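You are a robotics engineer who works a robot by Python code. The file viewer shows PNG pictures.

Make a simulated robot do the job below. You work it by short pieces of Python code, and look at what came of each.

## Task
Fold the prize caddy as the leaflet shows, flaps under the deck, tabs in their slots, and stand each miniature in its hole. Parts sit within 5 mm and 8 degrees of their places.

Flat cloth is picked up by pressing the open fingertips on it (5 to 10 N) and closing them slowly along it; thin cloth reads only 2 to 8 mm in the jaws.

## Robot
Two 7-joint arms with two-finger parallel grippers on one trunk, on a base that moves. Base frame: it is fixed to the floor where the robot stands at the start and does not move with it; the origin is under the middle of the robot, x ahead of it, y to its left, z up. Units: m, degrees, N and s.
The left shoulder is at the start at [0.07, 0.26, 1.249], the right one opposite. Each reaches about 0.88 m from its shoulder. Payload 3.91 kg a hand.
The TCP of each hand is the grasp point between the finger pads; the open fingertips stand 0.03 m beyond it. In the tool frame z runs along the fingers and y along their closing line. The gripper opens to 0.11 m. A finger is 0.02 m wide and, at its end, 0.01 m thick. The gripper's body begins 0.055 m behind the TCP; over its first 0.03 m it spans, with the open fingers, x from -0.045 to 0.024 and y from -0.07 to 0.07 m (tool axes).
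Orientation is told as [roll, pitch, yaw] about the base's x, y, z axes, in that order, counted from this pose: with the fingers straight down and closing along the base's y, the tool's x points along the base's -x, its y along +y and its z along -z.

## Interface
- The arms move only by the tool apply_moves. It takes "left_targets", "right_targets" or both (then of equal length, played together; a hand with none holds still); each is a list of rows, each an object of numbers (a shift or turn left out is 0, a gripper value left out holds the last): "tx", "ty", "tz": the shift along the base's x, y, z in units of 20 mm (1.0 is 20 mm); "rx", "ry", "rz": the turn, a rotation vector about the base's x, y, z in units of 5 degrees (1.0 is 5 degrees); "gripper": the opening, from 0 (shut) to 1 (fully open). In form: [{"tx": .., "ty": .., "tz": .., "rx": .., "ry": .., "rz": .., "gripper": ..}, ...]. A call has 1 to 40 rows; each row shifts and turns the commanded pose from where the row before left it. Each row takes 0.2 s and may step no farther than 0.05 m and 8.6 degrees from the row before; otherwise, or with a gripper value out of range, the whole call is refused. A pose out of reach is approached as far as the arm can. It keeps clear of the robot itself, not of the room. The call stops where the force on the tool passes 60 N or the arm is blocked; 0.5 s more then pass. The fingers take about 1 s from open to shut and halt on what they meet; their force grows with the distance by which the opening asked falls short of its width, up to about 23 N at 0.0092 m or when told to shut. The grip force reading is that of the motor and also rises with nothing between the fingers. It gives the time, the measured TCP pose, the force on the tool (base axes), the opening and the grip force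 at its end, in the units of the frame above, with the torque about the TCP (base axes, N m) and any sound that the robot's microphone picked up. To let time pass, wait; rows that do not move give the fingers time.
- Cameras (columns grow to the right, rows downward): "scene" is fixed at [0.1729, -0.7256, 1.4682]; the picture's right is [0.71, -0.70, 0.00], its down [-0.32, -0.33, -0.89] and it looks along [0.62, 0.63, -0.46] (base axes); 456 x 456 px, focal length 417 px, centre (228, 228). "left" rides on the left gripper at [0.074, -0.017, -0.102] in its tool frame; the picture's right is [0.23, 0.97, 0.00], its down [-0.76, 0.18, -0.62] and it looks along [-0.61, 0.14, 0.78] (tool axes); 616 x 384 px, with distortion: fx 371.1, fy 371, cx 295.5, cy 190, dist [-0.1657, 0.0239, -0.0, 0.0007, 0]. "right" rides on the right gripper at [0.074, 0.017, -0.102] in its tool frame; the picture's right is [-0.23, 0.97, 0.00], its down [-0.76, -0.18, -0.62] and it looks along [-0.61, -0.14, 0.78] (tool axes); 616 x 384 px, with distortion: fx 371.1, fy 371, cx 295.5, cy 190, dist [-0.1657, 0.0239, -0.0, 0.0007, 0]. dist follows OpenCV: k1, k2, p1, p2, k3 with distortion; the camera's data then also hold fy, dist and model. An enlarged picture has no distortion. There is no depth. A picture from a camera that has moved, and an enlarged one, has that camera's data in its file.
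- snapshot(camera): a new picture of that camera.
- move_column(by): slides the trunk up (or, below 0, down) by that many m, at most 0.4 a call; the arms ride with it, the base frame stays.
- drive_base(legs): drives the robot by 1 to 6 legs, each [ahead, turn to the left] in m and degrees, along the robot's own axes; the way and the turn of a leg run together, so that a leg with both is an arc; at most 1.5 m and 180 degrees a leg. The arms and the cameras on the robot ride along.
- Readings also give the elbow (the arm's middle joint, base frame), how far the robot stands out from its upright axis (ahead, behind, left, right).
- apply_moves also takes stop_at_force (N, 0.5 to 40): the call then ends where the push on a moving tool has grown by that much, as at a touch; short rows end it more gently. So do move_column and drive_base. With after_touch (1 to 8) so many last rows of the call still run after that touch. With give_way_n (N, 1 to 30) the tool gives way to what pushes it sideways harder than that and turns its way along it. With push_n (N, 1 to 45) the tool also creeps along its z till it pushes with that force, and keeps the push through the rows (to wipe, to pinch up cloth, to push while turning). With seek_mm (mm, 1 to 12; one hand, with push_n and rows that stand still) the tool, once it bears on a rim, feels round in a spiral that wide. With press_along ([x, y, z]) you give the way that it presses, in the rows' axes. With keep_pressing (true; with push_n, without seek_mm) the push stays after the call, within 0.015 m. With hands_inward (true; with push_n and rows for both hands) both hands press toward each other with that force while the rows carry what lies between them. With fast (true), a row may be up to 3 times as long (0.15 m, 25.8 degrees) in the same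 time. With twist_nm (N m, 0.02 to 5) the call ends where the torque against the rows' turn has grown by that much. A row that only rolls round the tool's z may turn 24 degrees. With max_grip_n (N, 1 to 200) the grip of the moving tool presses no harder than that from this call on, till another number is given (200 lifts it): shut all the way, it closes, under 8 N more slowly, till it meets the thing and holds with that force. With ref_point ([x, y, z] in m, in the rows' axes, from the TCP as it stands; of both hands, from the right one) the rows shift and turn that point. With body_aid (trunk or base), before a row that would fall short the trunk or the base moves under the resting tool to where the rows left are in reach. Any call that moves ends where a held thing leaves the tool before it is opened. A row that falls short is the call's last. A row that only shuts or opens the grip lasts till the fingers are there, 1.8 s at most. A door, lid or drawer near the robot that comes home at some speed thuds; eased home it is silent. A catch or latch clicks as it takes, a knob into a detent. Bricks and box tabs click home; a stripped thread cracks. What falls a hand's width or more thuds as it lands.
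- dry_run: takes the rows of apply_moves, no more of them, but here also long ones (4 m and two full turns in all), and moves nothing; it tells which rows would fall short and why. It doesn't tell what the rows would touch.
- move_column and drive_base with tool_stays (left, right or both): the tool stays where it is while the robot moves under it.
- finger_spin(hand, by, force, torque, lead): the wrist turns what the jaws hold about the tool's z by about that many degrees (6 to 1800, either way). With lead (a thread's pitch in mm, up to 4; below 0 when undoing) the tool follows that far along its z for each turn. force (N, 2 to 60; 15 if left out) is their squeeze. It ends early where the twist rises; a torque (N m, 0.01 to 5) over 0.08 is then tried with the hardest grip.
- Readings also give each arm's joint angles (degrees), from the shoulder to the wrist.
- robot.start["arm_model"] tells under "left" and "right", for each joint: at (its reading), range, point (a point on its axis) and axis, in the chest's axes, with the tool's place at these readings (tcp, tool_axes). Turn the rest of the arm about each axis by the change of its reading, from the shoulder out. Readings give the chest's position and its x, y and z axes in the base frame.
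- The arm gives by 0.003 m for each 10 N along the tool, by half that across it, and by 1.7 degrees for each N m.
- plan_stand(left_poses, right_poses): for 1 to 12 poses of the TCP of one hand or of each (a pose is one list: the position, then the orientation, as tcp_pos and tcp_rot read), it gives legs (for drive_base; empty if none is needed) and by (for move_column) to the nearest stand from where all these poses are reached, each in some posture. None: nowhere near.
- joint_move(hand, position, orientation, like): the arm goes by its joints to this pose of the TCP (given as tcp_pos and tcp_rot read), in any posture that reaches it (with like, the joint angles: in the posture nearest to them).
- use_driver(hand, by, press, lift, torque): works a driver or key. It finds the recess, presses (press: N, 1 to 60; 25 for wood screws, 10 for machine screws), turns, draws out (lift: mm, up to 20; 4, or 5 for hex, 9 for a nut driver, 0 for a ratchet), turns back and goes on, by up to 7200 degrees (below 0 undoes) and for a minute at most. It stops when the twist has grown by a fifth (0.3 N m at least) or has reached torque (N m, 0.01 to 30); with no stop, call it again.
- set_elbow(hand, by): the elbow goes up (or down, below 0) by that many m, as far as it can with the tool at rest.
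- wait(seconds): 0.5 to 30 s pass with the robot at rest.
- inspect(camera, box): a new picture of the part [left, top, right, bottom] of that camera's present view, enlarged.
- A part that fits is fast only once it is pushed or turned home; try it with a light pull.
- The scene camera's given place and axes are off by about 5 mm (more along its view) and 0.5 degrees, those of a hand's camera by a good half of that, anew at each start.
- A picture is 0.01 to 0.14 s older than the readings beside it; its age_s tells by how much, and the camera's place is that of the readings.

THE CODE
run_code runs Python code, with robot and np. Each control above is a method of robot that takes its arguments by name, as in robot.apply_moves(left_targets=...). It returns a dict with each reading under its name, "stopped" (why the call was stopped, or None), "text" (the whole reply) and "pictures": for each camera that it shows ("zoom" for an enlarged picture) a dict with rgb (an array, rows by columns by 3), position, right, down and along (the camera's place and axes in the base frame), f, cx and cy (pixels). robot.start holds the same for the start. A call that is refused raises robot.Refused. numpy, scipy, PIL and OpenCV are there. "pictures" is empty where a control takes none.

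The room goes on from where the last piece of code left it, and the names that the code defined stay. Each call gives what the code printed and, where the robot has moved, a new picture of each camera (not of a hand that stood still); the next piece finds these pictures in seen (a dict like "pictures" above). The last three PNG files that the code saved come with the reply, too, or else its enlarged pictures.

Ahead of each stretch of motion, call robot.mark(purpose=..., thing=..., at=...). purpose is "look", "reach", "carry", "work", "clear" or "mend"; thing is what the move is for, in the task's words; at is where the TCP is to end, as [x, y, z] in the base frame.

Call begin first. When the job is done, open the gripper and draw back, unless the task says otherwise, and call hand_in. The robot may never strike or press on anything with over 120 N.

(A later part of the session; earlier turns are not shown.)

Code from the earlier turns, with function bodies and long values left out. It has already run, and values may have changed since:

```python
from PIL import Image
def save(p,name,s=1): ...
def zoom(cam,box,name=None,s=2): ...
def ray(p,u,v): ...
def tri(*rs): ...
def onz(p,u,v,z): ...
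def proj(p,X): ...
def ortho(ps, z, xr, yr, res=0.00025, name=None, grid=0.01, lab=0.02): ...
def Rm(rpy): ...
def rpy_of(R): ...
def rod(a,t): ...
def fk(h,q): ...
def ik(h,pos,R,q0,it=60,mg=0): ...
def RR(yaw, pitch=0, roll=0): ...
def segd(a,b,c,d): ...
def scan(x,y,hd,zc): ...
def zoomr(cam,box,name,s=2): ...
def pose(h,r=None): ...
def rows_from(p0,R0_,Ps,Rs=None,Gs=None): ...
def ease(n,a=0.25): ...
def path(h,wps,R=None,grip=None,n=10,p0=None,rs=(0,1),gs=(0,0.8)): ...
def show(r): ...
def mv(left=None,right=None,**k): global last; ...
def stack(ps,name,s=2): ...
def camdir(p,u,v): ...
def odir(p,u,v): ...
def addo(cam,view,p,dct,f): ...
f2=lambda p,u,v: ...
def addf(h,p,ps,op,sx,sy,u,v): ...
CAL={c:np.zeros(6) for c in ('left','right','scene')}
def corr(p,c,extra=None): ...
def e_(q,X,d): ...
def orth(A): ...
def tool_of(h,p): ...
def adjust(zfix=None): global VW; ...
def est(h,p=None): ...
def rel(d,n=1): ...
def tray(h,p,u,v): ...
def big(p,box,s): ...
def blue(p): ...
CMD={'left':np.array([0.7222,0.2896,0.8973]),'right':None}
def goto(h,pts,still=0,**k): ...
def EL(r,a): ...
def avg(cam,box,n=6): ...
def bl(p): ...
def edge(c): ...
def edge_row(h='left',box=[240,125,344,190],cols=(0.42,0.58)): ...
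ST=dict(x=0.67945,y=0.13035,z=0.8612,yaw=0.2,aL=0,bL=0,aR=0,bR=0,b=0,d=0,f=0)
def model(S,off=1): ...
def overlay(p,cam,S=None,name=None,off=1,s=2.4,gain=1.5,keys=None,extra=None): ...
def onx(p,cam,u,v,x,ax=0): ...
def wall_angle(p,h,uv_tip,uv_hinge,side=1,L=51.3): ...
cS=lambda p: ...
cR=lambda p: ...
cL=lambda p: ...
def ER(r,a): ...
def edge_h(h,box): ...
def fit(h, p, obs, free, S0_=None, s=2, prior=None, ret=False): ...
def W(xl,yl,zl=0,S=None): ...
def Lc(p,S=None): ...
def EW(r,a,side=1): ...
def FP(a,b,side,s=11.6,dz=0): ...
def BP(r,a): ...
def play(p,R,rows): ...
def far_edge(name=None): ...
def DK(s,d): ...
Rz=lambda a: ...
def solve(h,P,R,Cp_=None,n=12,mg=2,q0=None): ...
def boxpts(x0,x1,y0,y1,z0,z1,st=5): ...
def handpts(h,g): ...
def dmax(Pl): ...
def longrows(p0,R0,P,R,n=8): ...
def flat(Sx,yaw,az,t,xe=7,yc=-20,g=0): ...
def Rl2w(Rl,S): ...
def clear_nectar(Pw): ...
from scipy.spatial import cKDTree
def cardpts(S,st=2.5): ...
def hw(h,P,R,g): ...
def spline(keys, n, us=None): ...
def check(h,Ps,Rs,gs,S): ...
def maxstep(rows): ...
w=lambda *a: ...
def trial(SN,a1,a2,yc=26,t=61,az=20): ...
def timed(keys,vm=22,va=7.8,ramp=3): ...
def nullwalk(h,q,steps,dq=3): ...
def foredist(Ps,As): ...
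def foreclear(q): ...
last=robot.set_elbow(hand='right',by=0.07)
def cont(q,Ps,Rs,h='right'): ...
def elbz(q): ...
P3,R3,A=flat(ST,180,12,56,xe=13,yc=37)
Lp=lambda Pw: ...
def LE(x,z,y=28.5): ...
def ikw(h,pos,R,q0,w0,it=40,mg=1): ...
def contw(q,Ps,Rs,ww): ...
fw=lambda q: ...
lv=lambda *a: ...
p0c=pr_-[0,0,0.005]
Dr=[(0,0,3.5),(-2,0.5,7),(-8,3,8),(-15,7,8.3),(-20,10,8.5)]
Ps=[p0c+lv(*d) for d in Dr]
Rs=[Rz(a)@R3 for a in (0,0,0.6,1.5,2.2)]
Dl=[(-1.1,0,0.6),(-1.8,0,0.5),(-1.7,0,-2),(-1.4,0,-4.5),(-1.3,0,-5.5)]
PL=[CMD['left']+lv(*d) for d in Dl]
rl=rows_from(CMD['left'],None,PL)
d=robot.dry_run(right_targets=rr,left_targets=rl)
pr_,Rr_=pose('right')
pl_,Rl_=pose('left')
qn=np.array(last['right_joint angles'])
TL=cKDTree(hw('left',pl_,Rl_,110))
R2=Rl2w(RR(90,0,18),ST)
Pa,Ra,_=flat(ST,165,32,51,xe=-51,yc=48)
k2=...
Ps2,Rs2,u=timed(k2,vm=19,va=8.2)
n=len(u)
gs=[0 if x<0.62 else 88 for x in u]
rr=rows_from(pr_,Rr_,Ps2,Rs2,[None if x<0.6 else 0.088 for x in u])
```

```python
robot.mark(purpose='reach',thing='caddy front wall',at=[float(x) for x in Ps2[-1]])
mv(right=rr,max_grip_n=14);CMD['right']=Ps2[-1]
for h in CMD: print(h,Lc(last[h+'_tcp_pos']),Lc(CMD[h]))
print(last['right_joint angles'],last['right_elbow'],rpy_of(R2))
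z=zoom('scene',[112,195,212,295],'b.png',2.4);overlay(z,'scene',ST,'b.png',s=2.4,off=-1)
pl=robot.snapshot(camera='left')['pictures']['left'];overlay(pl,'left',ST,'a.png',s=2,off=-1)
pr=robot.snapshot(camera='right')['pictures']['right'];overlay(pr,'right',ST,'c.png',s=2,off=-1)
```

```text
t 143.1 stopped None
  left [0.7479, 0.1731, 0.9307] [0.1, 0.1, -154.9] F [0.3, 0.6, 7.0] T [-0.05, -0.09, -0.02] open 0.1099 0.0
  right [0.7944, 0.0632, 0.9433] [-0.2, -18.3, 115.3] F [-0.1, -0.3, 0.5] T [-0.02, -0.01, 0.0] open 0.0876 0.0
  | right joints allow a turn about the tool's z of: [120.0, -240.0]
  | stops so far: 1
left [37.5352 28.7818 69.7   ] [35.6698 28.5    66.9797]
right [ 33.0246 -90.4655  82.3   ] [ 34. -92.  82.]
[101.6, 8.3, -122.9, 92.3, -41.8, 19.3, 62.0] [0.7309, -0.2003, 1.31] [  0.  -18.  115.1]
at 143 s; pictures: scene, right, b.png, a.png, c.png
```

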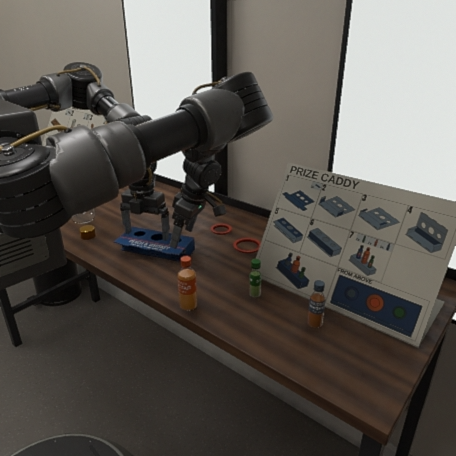

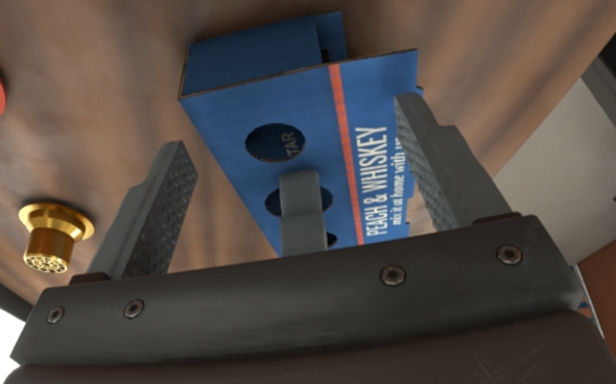

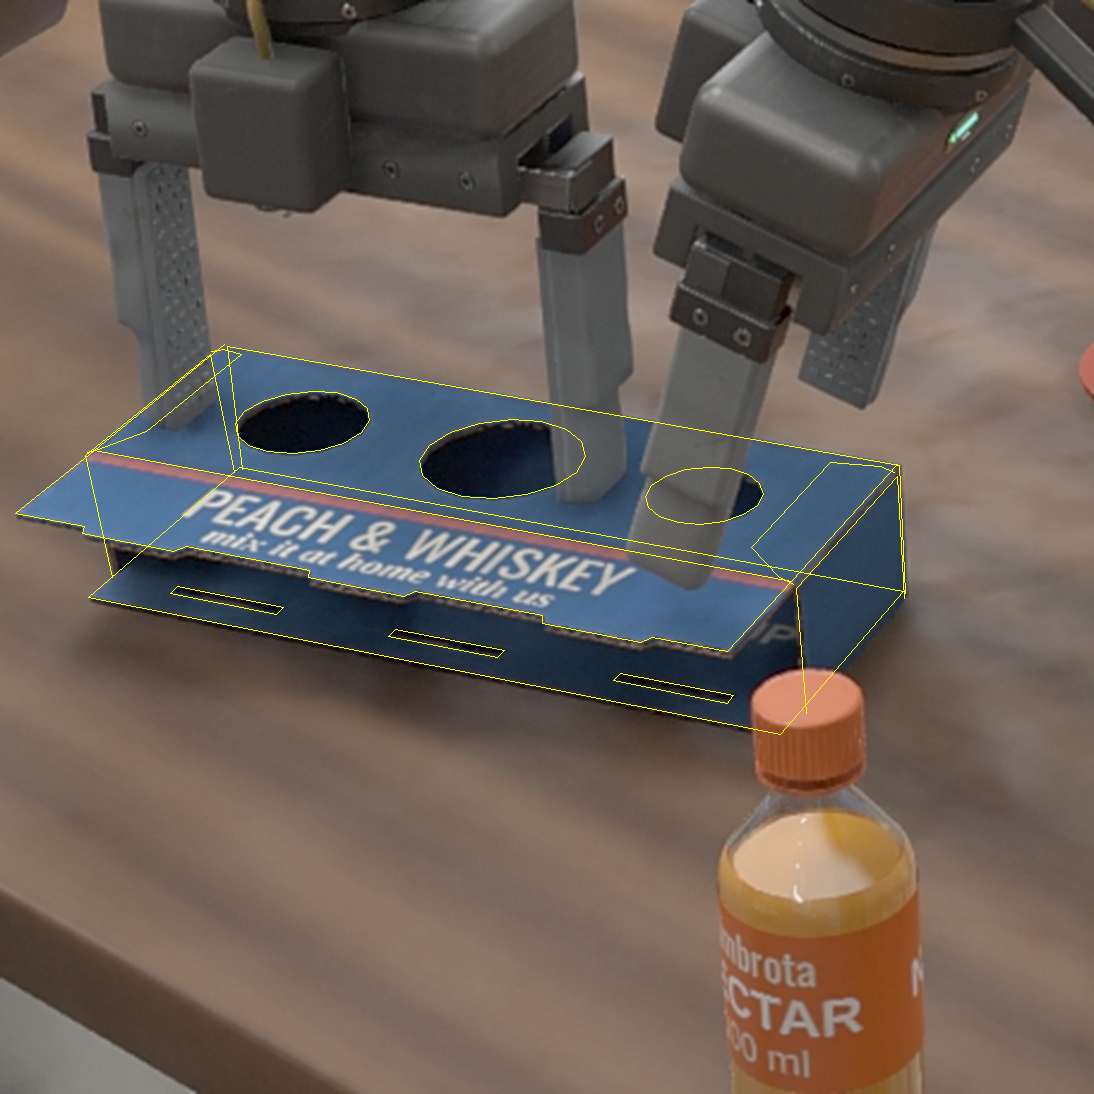

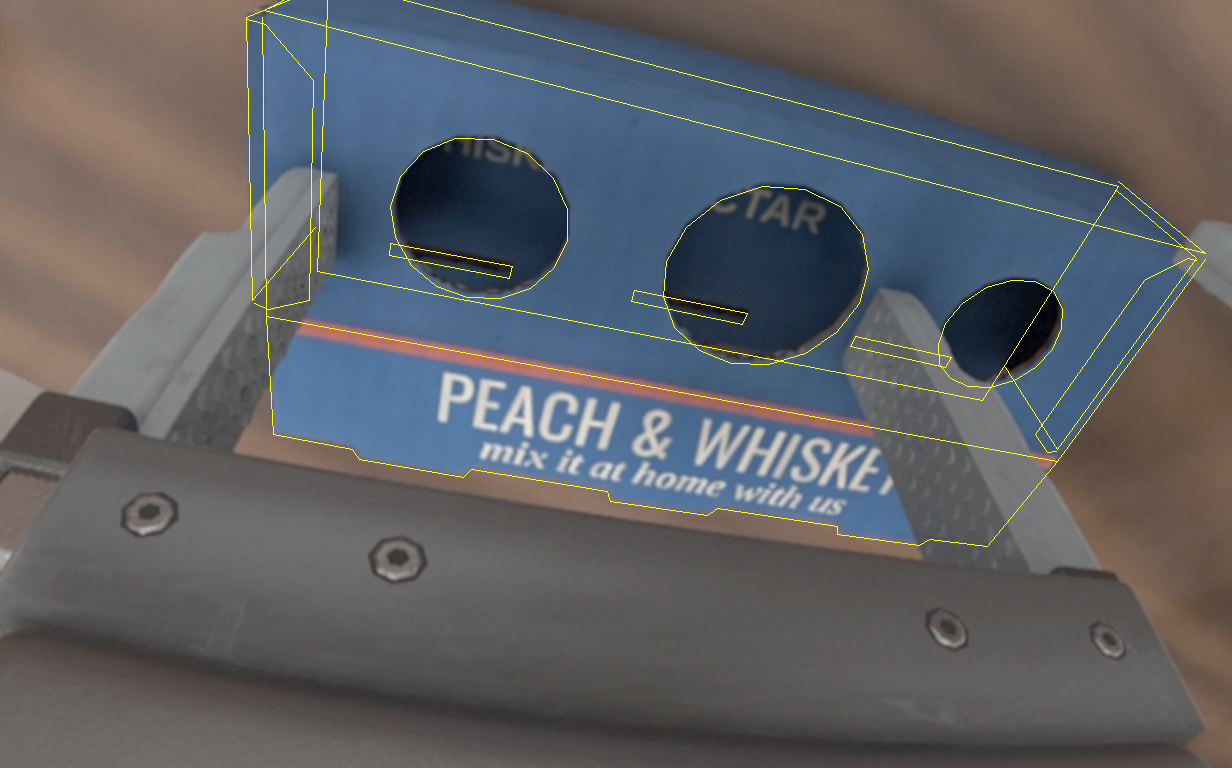

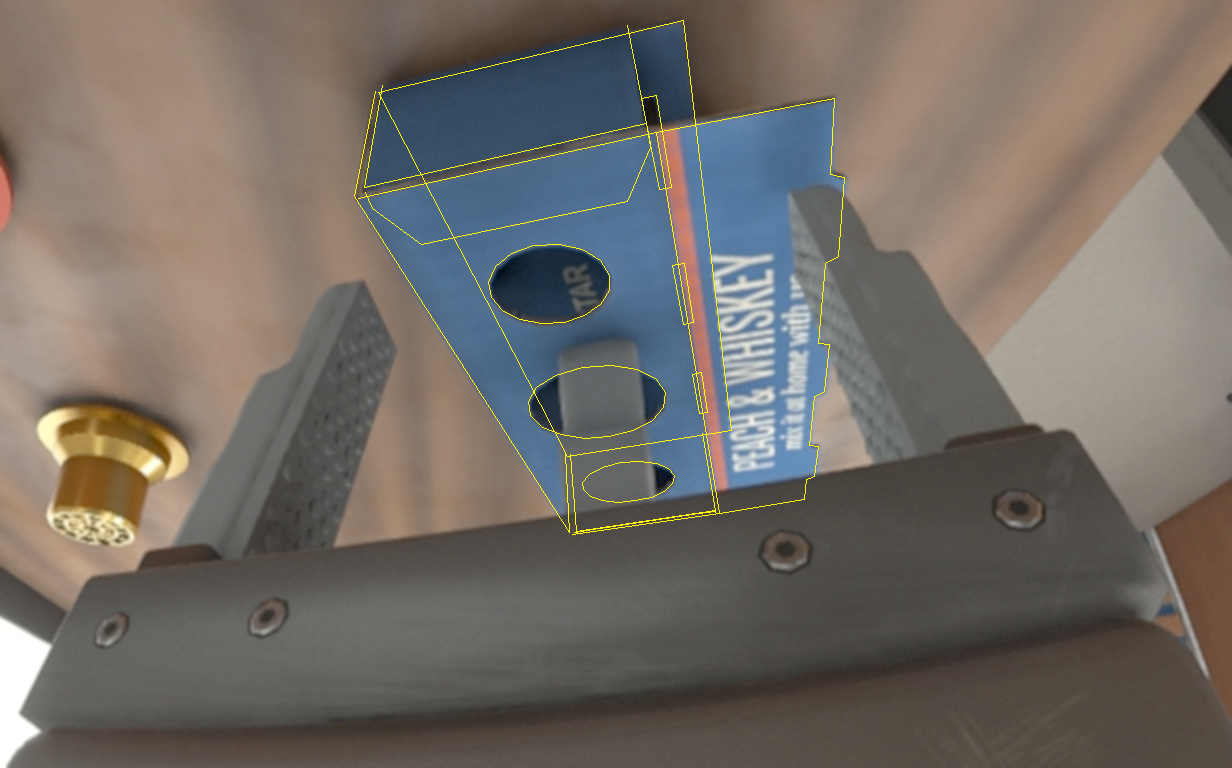

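```python
pr_,Rr_=pose('right');CMD['right']=pr_
pts=[W(x,-89,z) for x,z in ((34.2,77),(34.8,72),(34.8,67),(34.3,62),(33.6,57),(33.2,52),(33,48),(33,46.5))]
robot.mark(purpose='work',thing='caddy front wall',at=[float(x) for x in pts[-1]])
goto('right',pts,still=2,stop_at_force=16)
def look3(S,box=[112,195,212,295]):
    global z,pl,pr
    for h in CMD: print(h,Lc(last[h+'_tcp_pos']),Lc(CMD[h]))
    z=zoom('scene',box);overlay(z,'scene',S,'a.png',s=2.4,off=-1,keys=('front','base','deck'))
    pr=zoom('right',[130,0,442,195]);save(pr,'b.png',2);overlay(pr,'right',S,'c.png',s=2,off=-1,keys=('front','base','deck','back','slot'))
look3(dict(ST,f=48))
```

```text
t 145.3 stopped None
  left [0.7477, 0.173, 0.9305] [0.1, 0.2, -154.9] F [0.3, 0.0, 6.1] T [-0.01, -0.11, 0.0] open 0.1099 0.1
  right [0.7919, 0.0632, 0.9076] [-0.1, -17.8, 115.4] F [-1.3, -0.8, 4.5] T [-0.1, 0.2, 0.03] open 0.0884 1.8
  | left_mean force: [0.55, 0.4, 7.06]
  | right_mean force: [-0.84, -0.49, 3.81]
  | right joints allow a turn about the tool's z of: [130.0, -240.0]
  | stops so far: 1
left [37.3117 28.7761 69.5   ] [35.6698 28.5    66.9797]
right [ 30.7607 -89.405   46.6   ] [ 33.  -89.   46.5]
at 145 s; pictures: scene, right, a.png, b.png, c.png
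```

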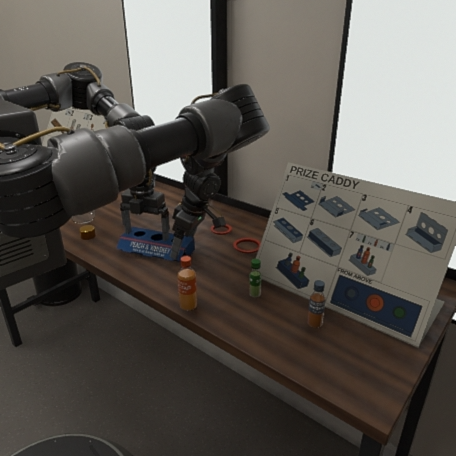

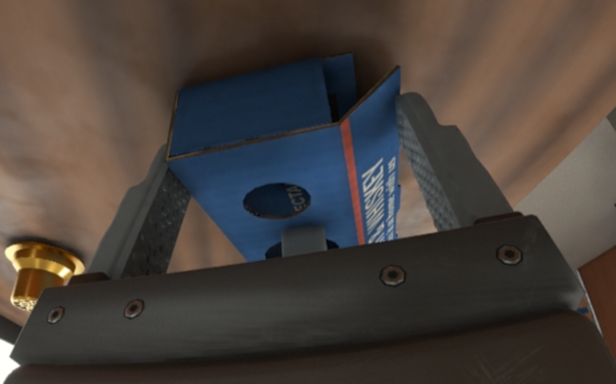

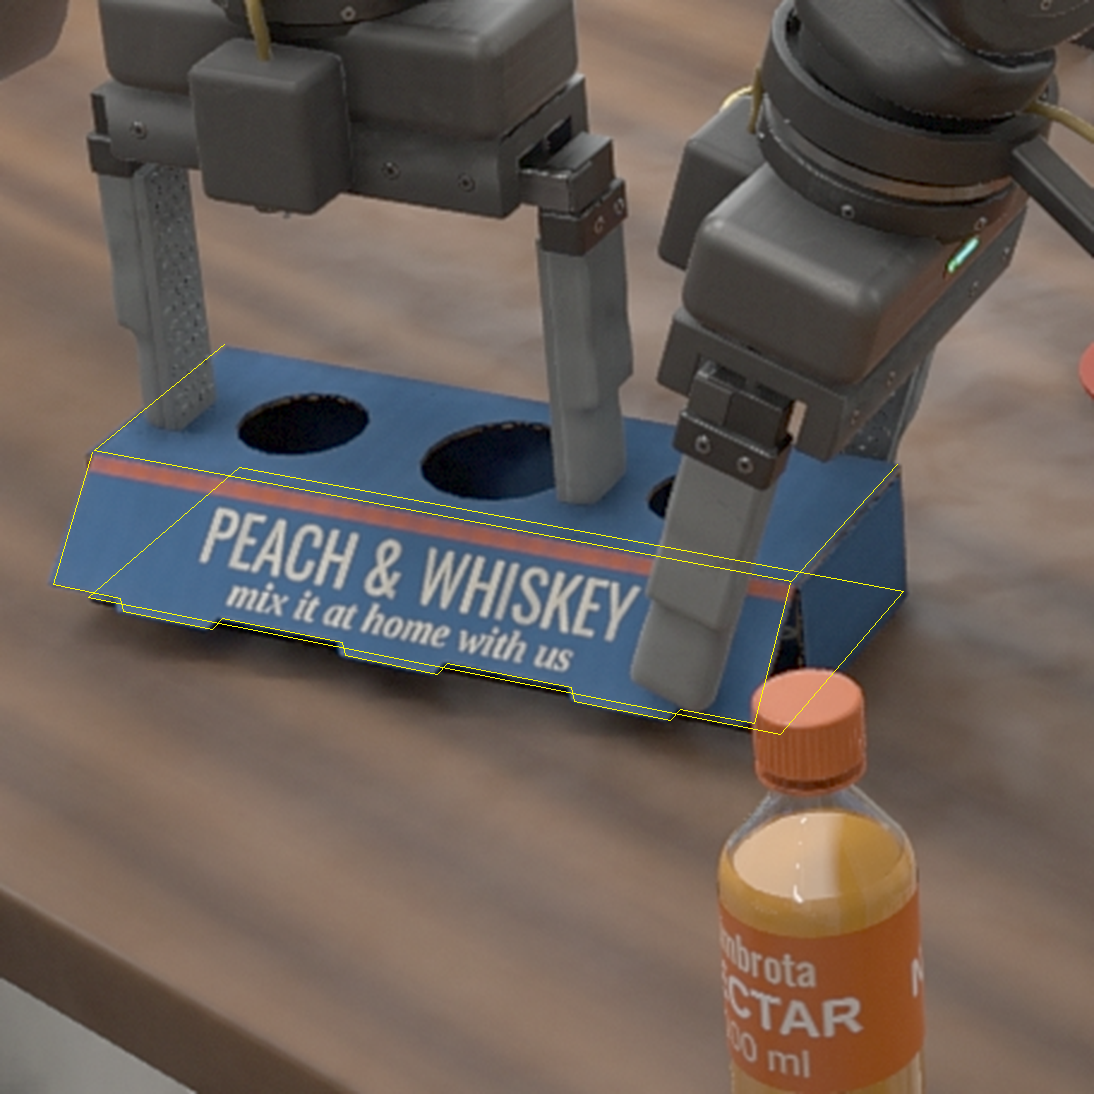

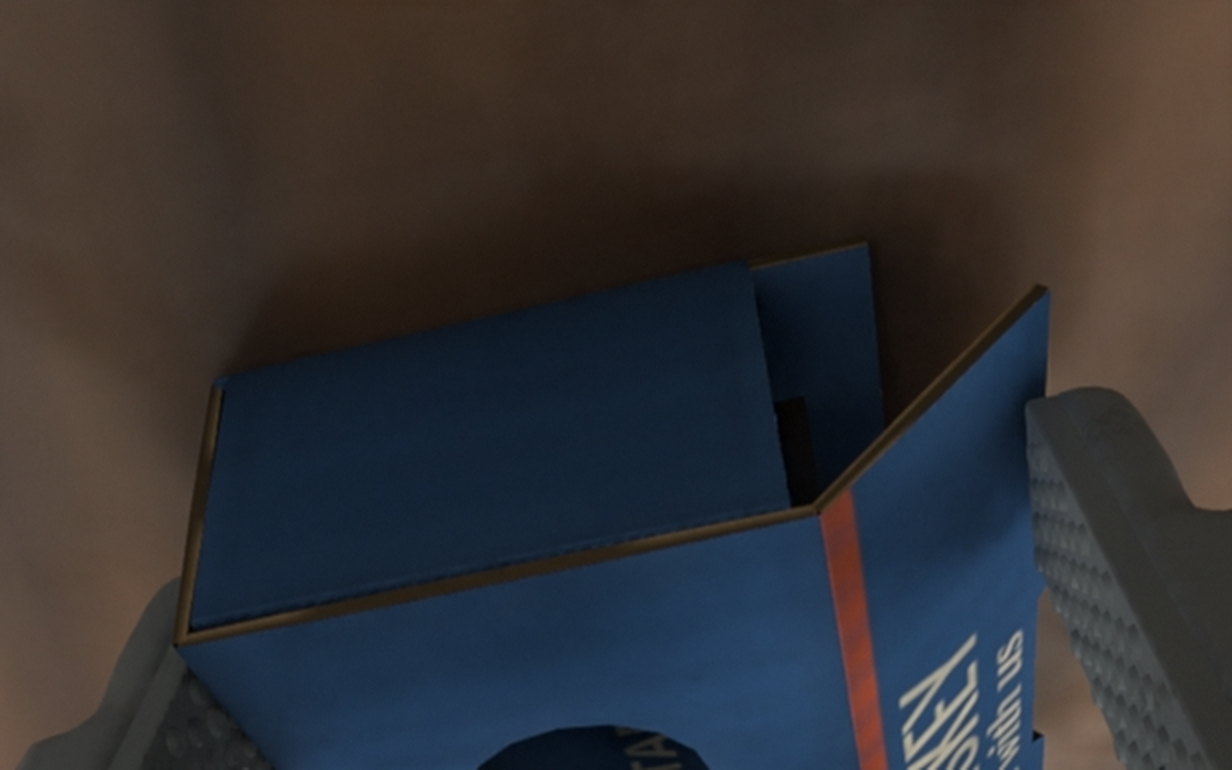

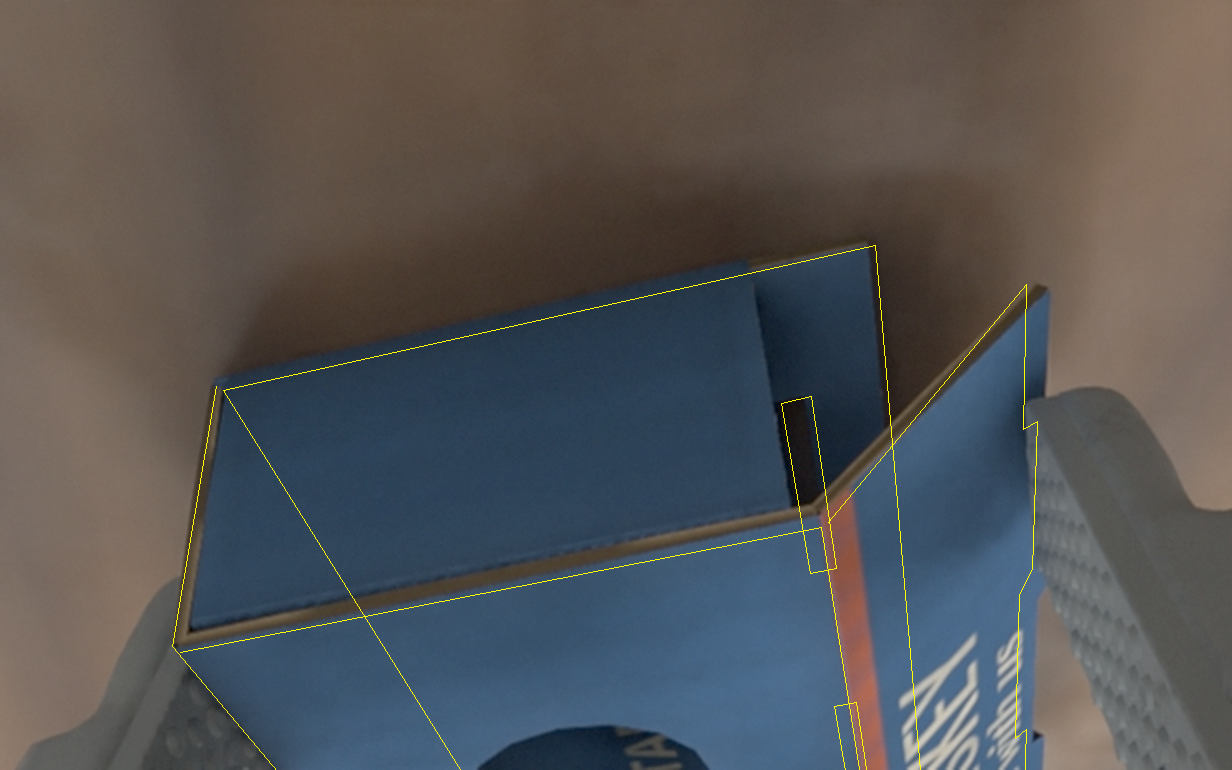

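```python
Pr=[CMD['right']+lv(1.5*i,0,0) for i in (1,2,3,4)];Pl=[CMD['left']+lv(0,0,dz) for dz in (0,1,3.5,6)]
rr=rows_from(CMD['right'],None,Pr,None,[0.0849,0.0818,0.0787,0.0756]);rl=rows_from(CMD['left'],None,Pl)
robot.mark(purpose='work',thing='caddy front wall',at=[float(x) for x in Pr[-1]])
mv(left=rl+[{}]*2,right=rr+[{}]*2);CMD['left']=Pl[-1];CMD['right']=Pr[-1]
look3(dict(ST,f=70,d=87))
```

```text
t 146.6 stopped None
  left [0.7477, 0.1729, 0.9335] [-0.2, 0.1, -154.9] F [0.4, 0.0, 0.1] T [-0.05, -0.03, 0.01] open 0.11 0.0
  right [0.8011, 0.0652, 0.9088] [-0.1, -18.2, 115.3] F [-0.9, -0.2, 2.7] T [-0.07, 0.12, 0.02] open 0.077 4.6
  | left_mean force: [0.04, 0.33, 0.13]
  | right_mean force: [-0.42, -1.14, 2.11]
  | left joints allow a turn about the tool's z of: [210.0, -140.0]
  | right joints allow a turn about the tool's z of: [130.0, -240.0]
  | stops so far: 1
left [37.2693 28.6855 72.5   ] [35.6698 28.5    72.9797]
right [ 39.9403 -91.4965  47.8   ] [ 39.  -89.   46.5]
at 147 s; pictures: scene, right, left, a.png, b.png, c.png
```

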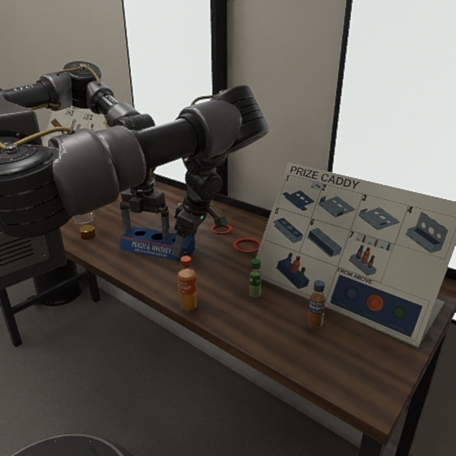

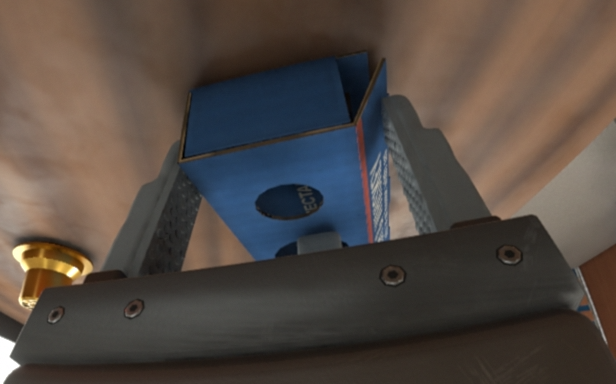

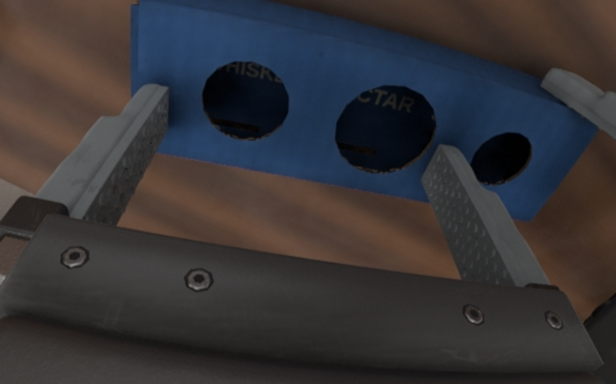

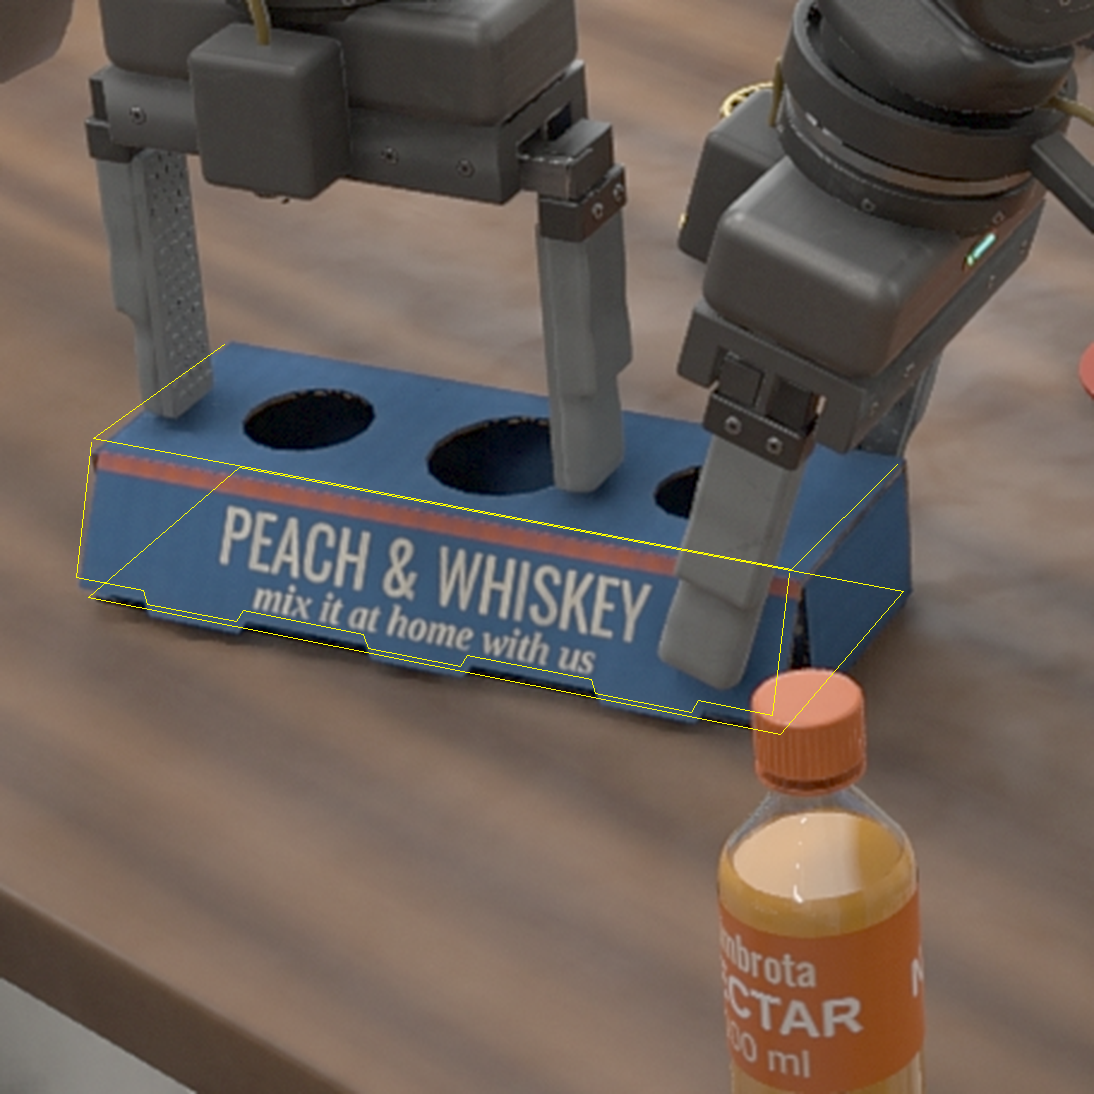

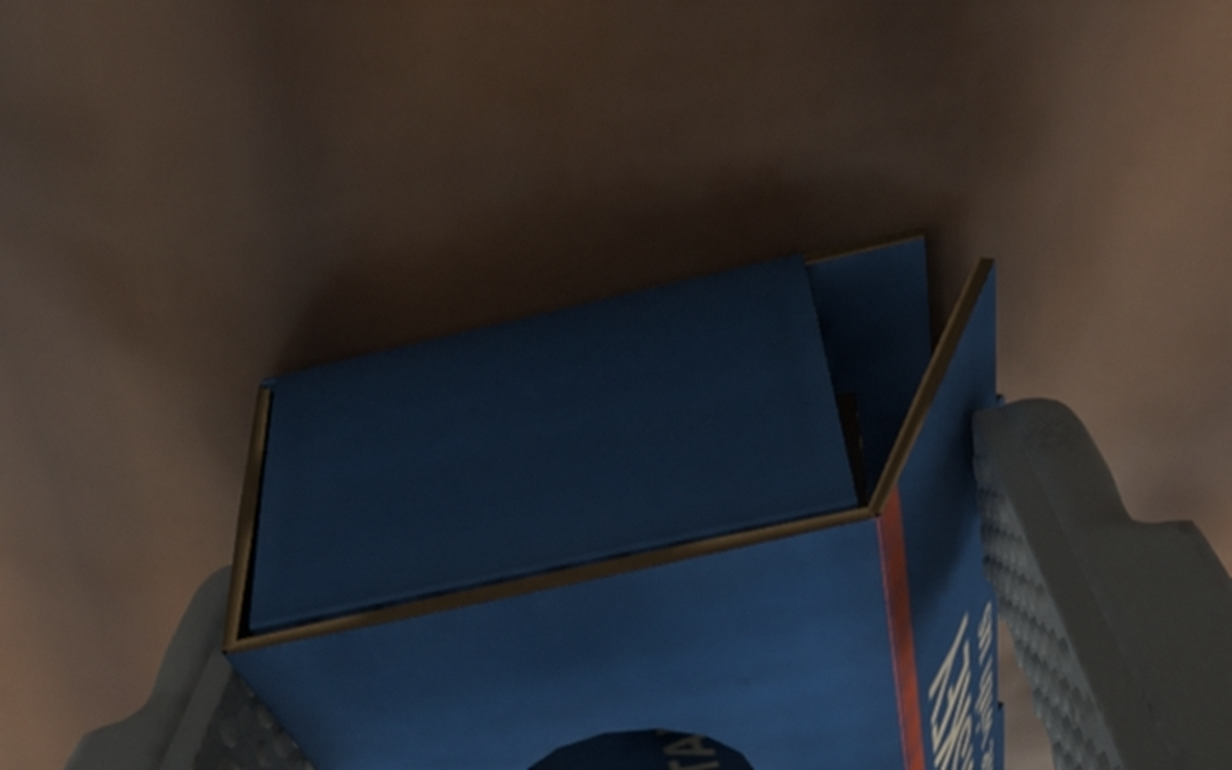

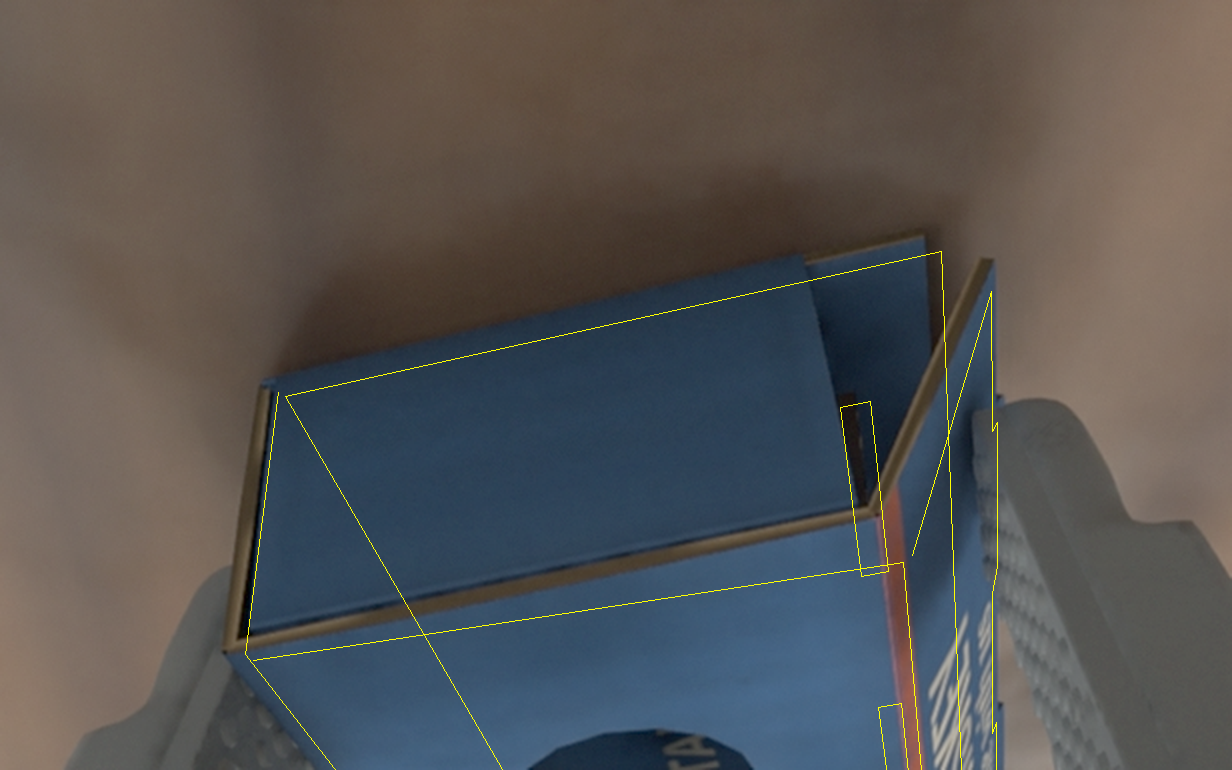

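```python
def avgz(cam,box,n=4):
    ps=[zoom(cam,box) for _ in range(n)];p=dict(ps[0]);p['rgb']=np.mean([q['rgb'] for q in ps],0).astype(np.uint8);return p
def bright(p,name,s=2.4,g=1.7):
    im=Image.fromarray(np.clip(255*(p['rgb']/255.)**(1/g),0,255).astype(np.uint8));im.resize((int(im.width*s),int(im.height*s)),Image.LANCZOS).save(name)
za=avgz('scene',[116,220,162,266]);bright(za,'a.png')
zr=avgz('right',[310,40,422,130]);bright(zr,'b.png',2)
```

```text
at 147 s; pictures: a.png, b.png
```

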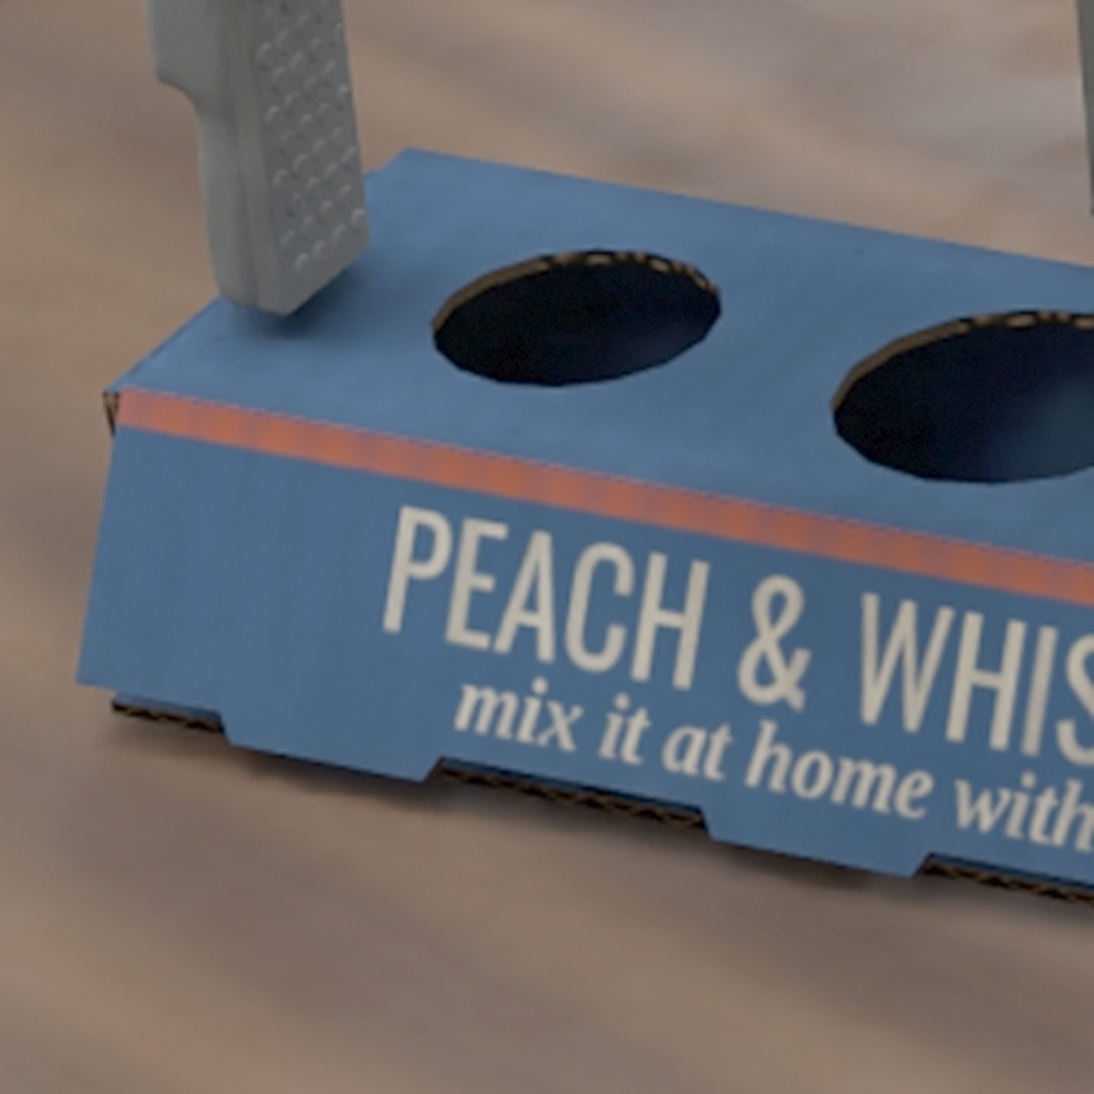

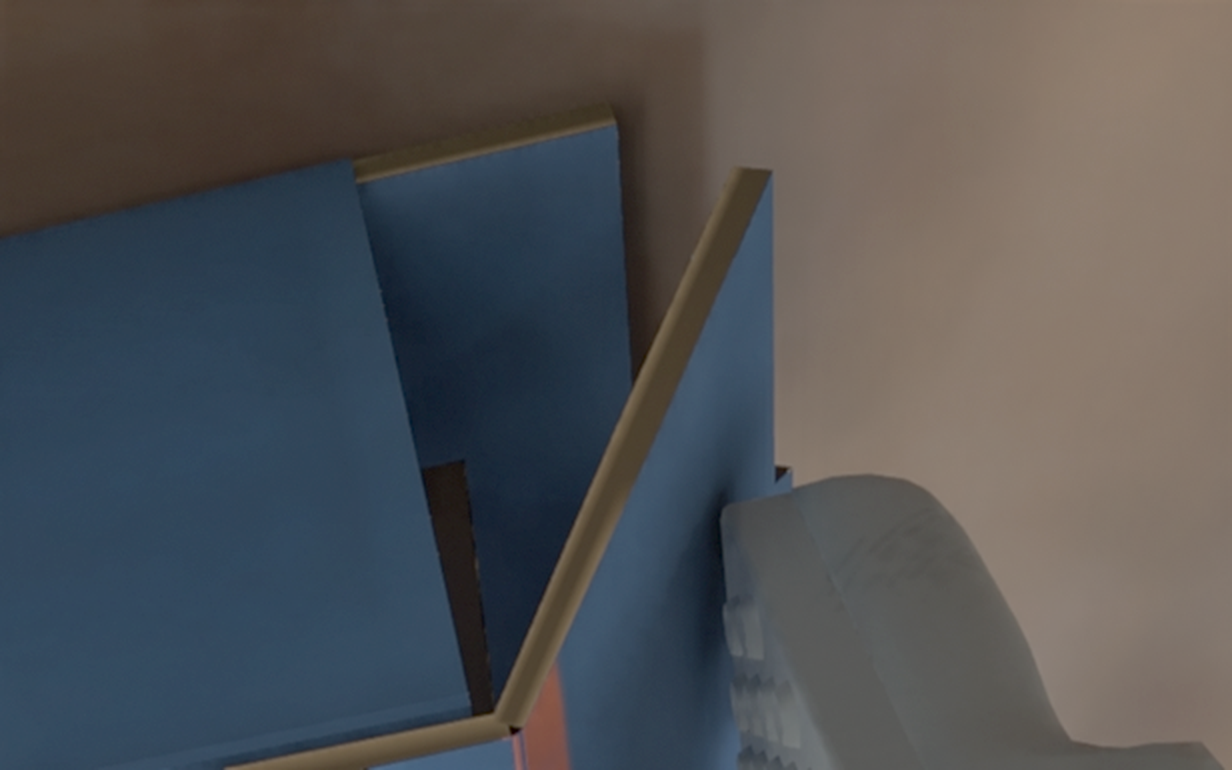

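```python
def endplane(p,pts,s=2,zref=1):
    q=corr(p,CAL['right']);o=Lc(q['position']);out=[]
    for i,(u,v) in enumerate(pts):
        d=ray(q,u/s,v/s);d=d[1] if isinstance(d,tuple) else d;d=Rz(-ST['yaw'])@d
        if i==0: yl=(o+d*(zref-o[2])/d[2])[1]
        out.append(o+d*(yl-o[1])/d[1])
    return np.array(out)
E=endplane(zr,[(617,124),(610,104),(357,182),(735,168),(772,171),(495,714),(521,729),(470,714)]);print(E.round(2))
u_=E[3]-E[5];L=np.linalg.norm(u_);print(L,np.degrees(np.arctan2(-u_[2],-u_[0])))
hinge=(E[5]+E[6])/2;tip=E[3]+u_/L*3.2
print('tab radius',np.linalg.norm(tip-hinge),'edge radius',np.linalg.norm(E[0]-hinge),tip)
```

```text
[[   1.79 -101.87    1.  ]
 [   1.85 -101.87   -0.59]
 [  14.48 -101.87    1.  ]
 [  -2.86 -101.87    6.02]
 [  -4.42 -101.87    6.8 ]
 [  13.38 -101.87   36.91]
 [  12.46 -101.87   38.01]
 [  14.4  -101.87   36.64]]
34.890988592480205 62.26818086387414
tab radius 38.3728424105762 edge radius 38.12185480359613 [  -4.3444 -101.8675    3.1925]
at 147 s; pictures: none, as the robot has not moved
```

```python
Pr=[CMD['right']+lv(*d) for d in ((0.5,0,1.2),(1.8,0,2.1),(3,0,2.7))]
rr=rows_from(CMD['right'],None,Pr,None,[None,0.0724,0.0692])
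robot.mark(purpose='work',thing='caddy front wall',at=[float(x) for x in Pr[-1]])
mv(right=rr+[{}]*2);CMD['right']=Pr[-1]
for h in CMD: print(h,Lc(last[h+'_tcp_pos']),Lc(CMD[h]))
za=avgz('scene',[116,220,162,266]);bright(za,'a.png')
zr=avgz('right',[160,20,416,180]);bright(zr,'b.png',2)
```

```text
t 147.7 stopped None
  left [0.7477, 0.173, 0.9335] [-0.2, 0.1, -154.9] F [-0.4, 0.9, -0.2] T [0.01, -0.02, 0.02] open 0.11 0.0
  right [0.8029, 0.0671, 0.9112] [-0.2, -18.1, 115.3] F [0.2, -0.4, 0.5] T [0.01, 0.02, 0.0] open 0.0718 5.3
  | left_mean force: [-0.02, 0.14, -0.16]
  | right_mean force: [0.24, -0.17, 0.61]
  | right joints allow a turn about the tool's z of: [130.0, -240.0]
  | stops so far: 1
left [37.3117 28.7761 72.5   ] [35.6698 28.5    72.9797]
right [ 42.3763 -90.5395  50.2   ] [ 42.  -89.   49.2]
at 148 s; pictures: scene, right, a.png, b.png
```

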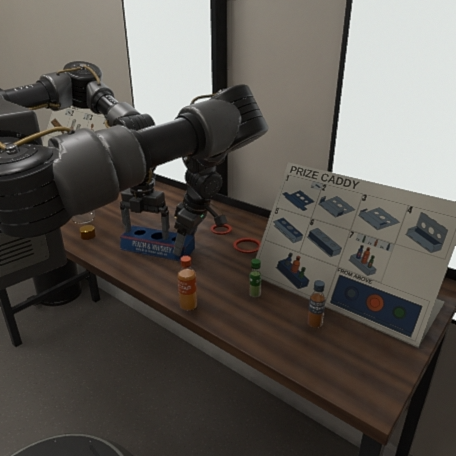

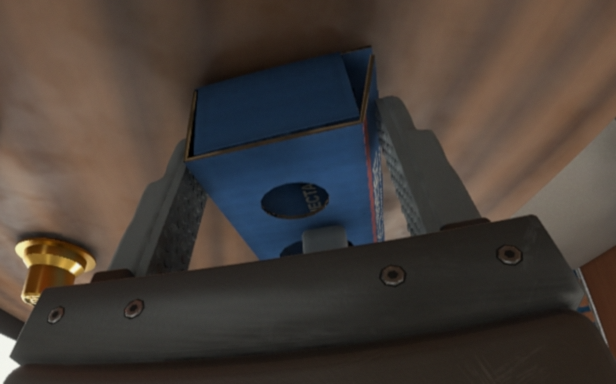

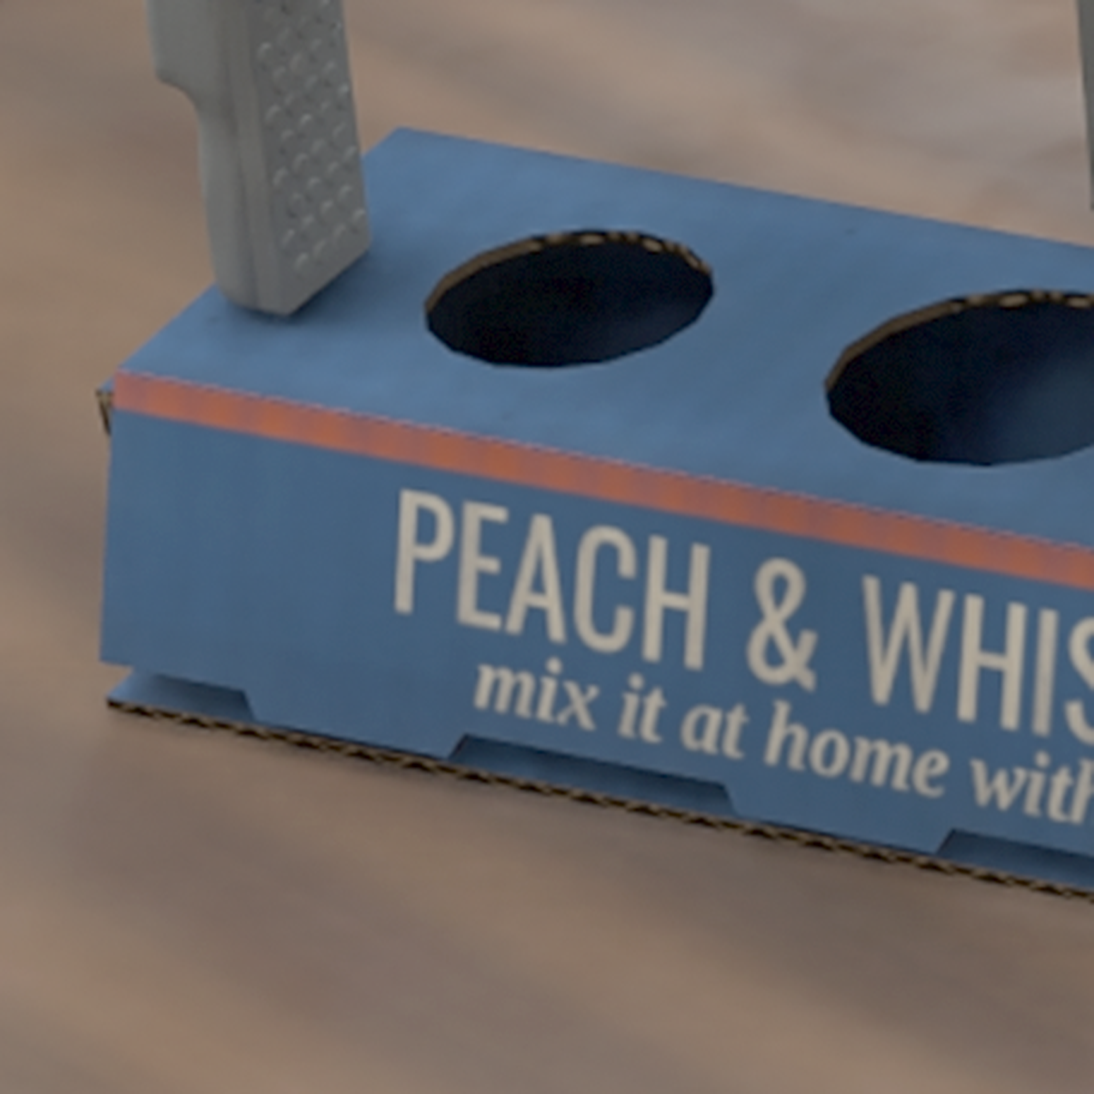

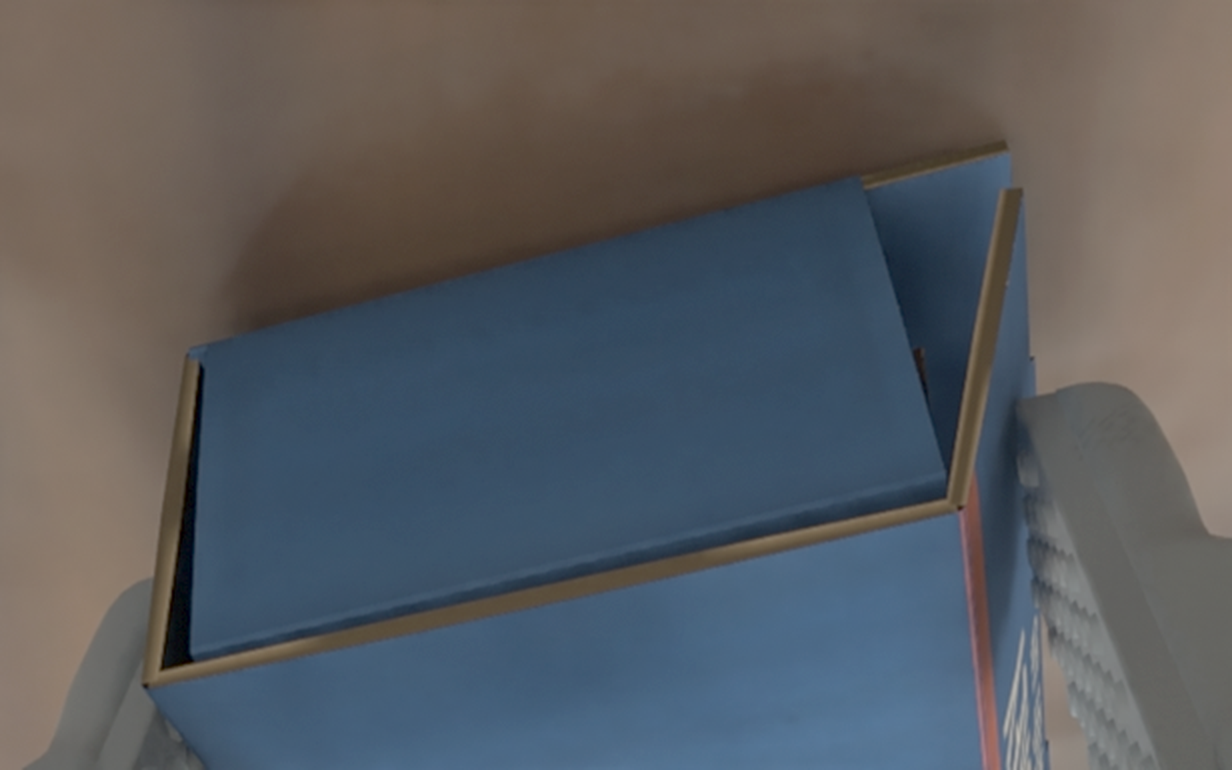

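```python
Pr=[CMD['right']+lv(*d) for d in ((1.0,0,0),(2,0,0))]
rr=rows_from(CMD['right'],None,Pr,None,[0.065,0.061])
robot.mark(purpose='work',thing='caddy front wall',at=[float(x) for x in Pr[-1]])
mv(right=rr+[{}]*2,max_grip_n=14);CMD['right']=Pr[-1]
for h in CMD: print(h,Lc(last[h+'_tcp_pos']),Lc(CMD[h]))
za=avgz('scene',[116,220,162,266]);bright(za,'a.png')
zr=avgz('right',[160,20,416,180]);bright(zr,'b.png',2)
```

```text
t 149.1 stopped None
  left [0.7479, 0.1731, 0.9333] [-0.2, 0.1, -154.9] F [0.4, -0.6, 0.5] T [0.01, 0.01, -0.01] open 0.11 0.0
  right [0.8047, 0.0677, 0.9088] [-0.1, -18.0, 115.2] F [-0.6, 0.0, 0.0] T [-0.04, -0.05, -0.02] open 0.0656 10.7
  | left_mean force: [0.24, -0.28, -0.03]
  | right_mean force: [0.04, 0.03, -0.27]
  | right joints allow a turn about the tool's z of: [130.0, -240.0]
  | stops so far: 1
left [37.5352 28.7818 72.3   ] [35.6698 28.5    72.9797]
right [ 44.2609 -90.7597  47.8   ] [ 44.  -89.   49.2]
at 149 s; pictures: scene, right, a.png, b.png
```

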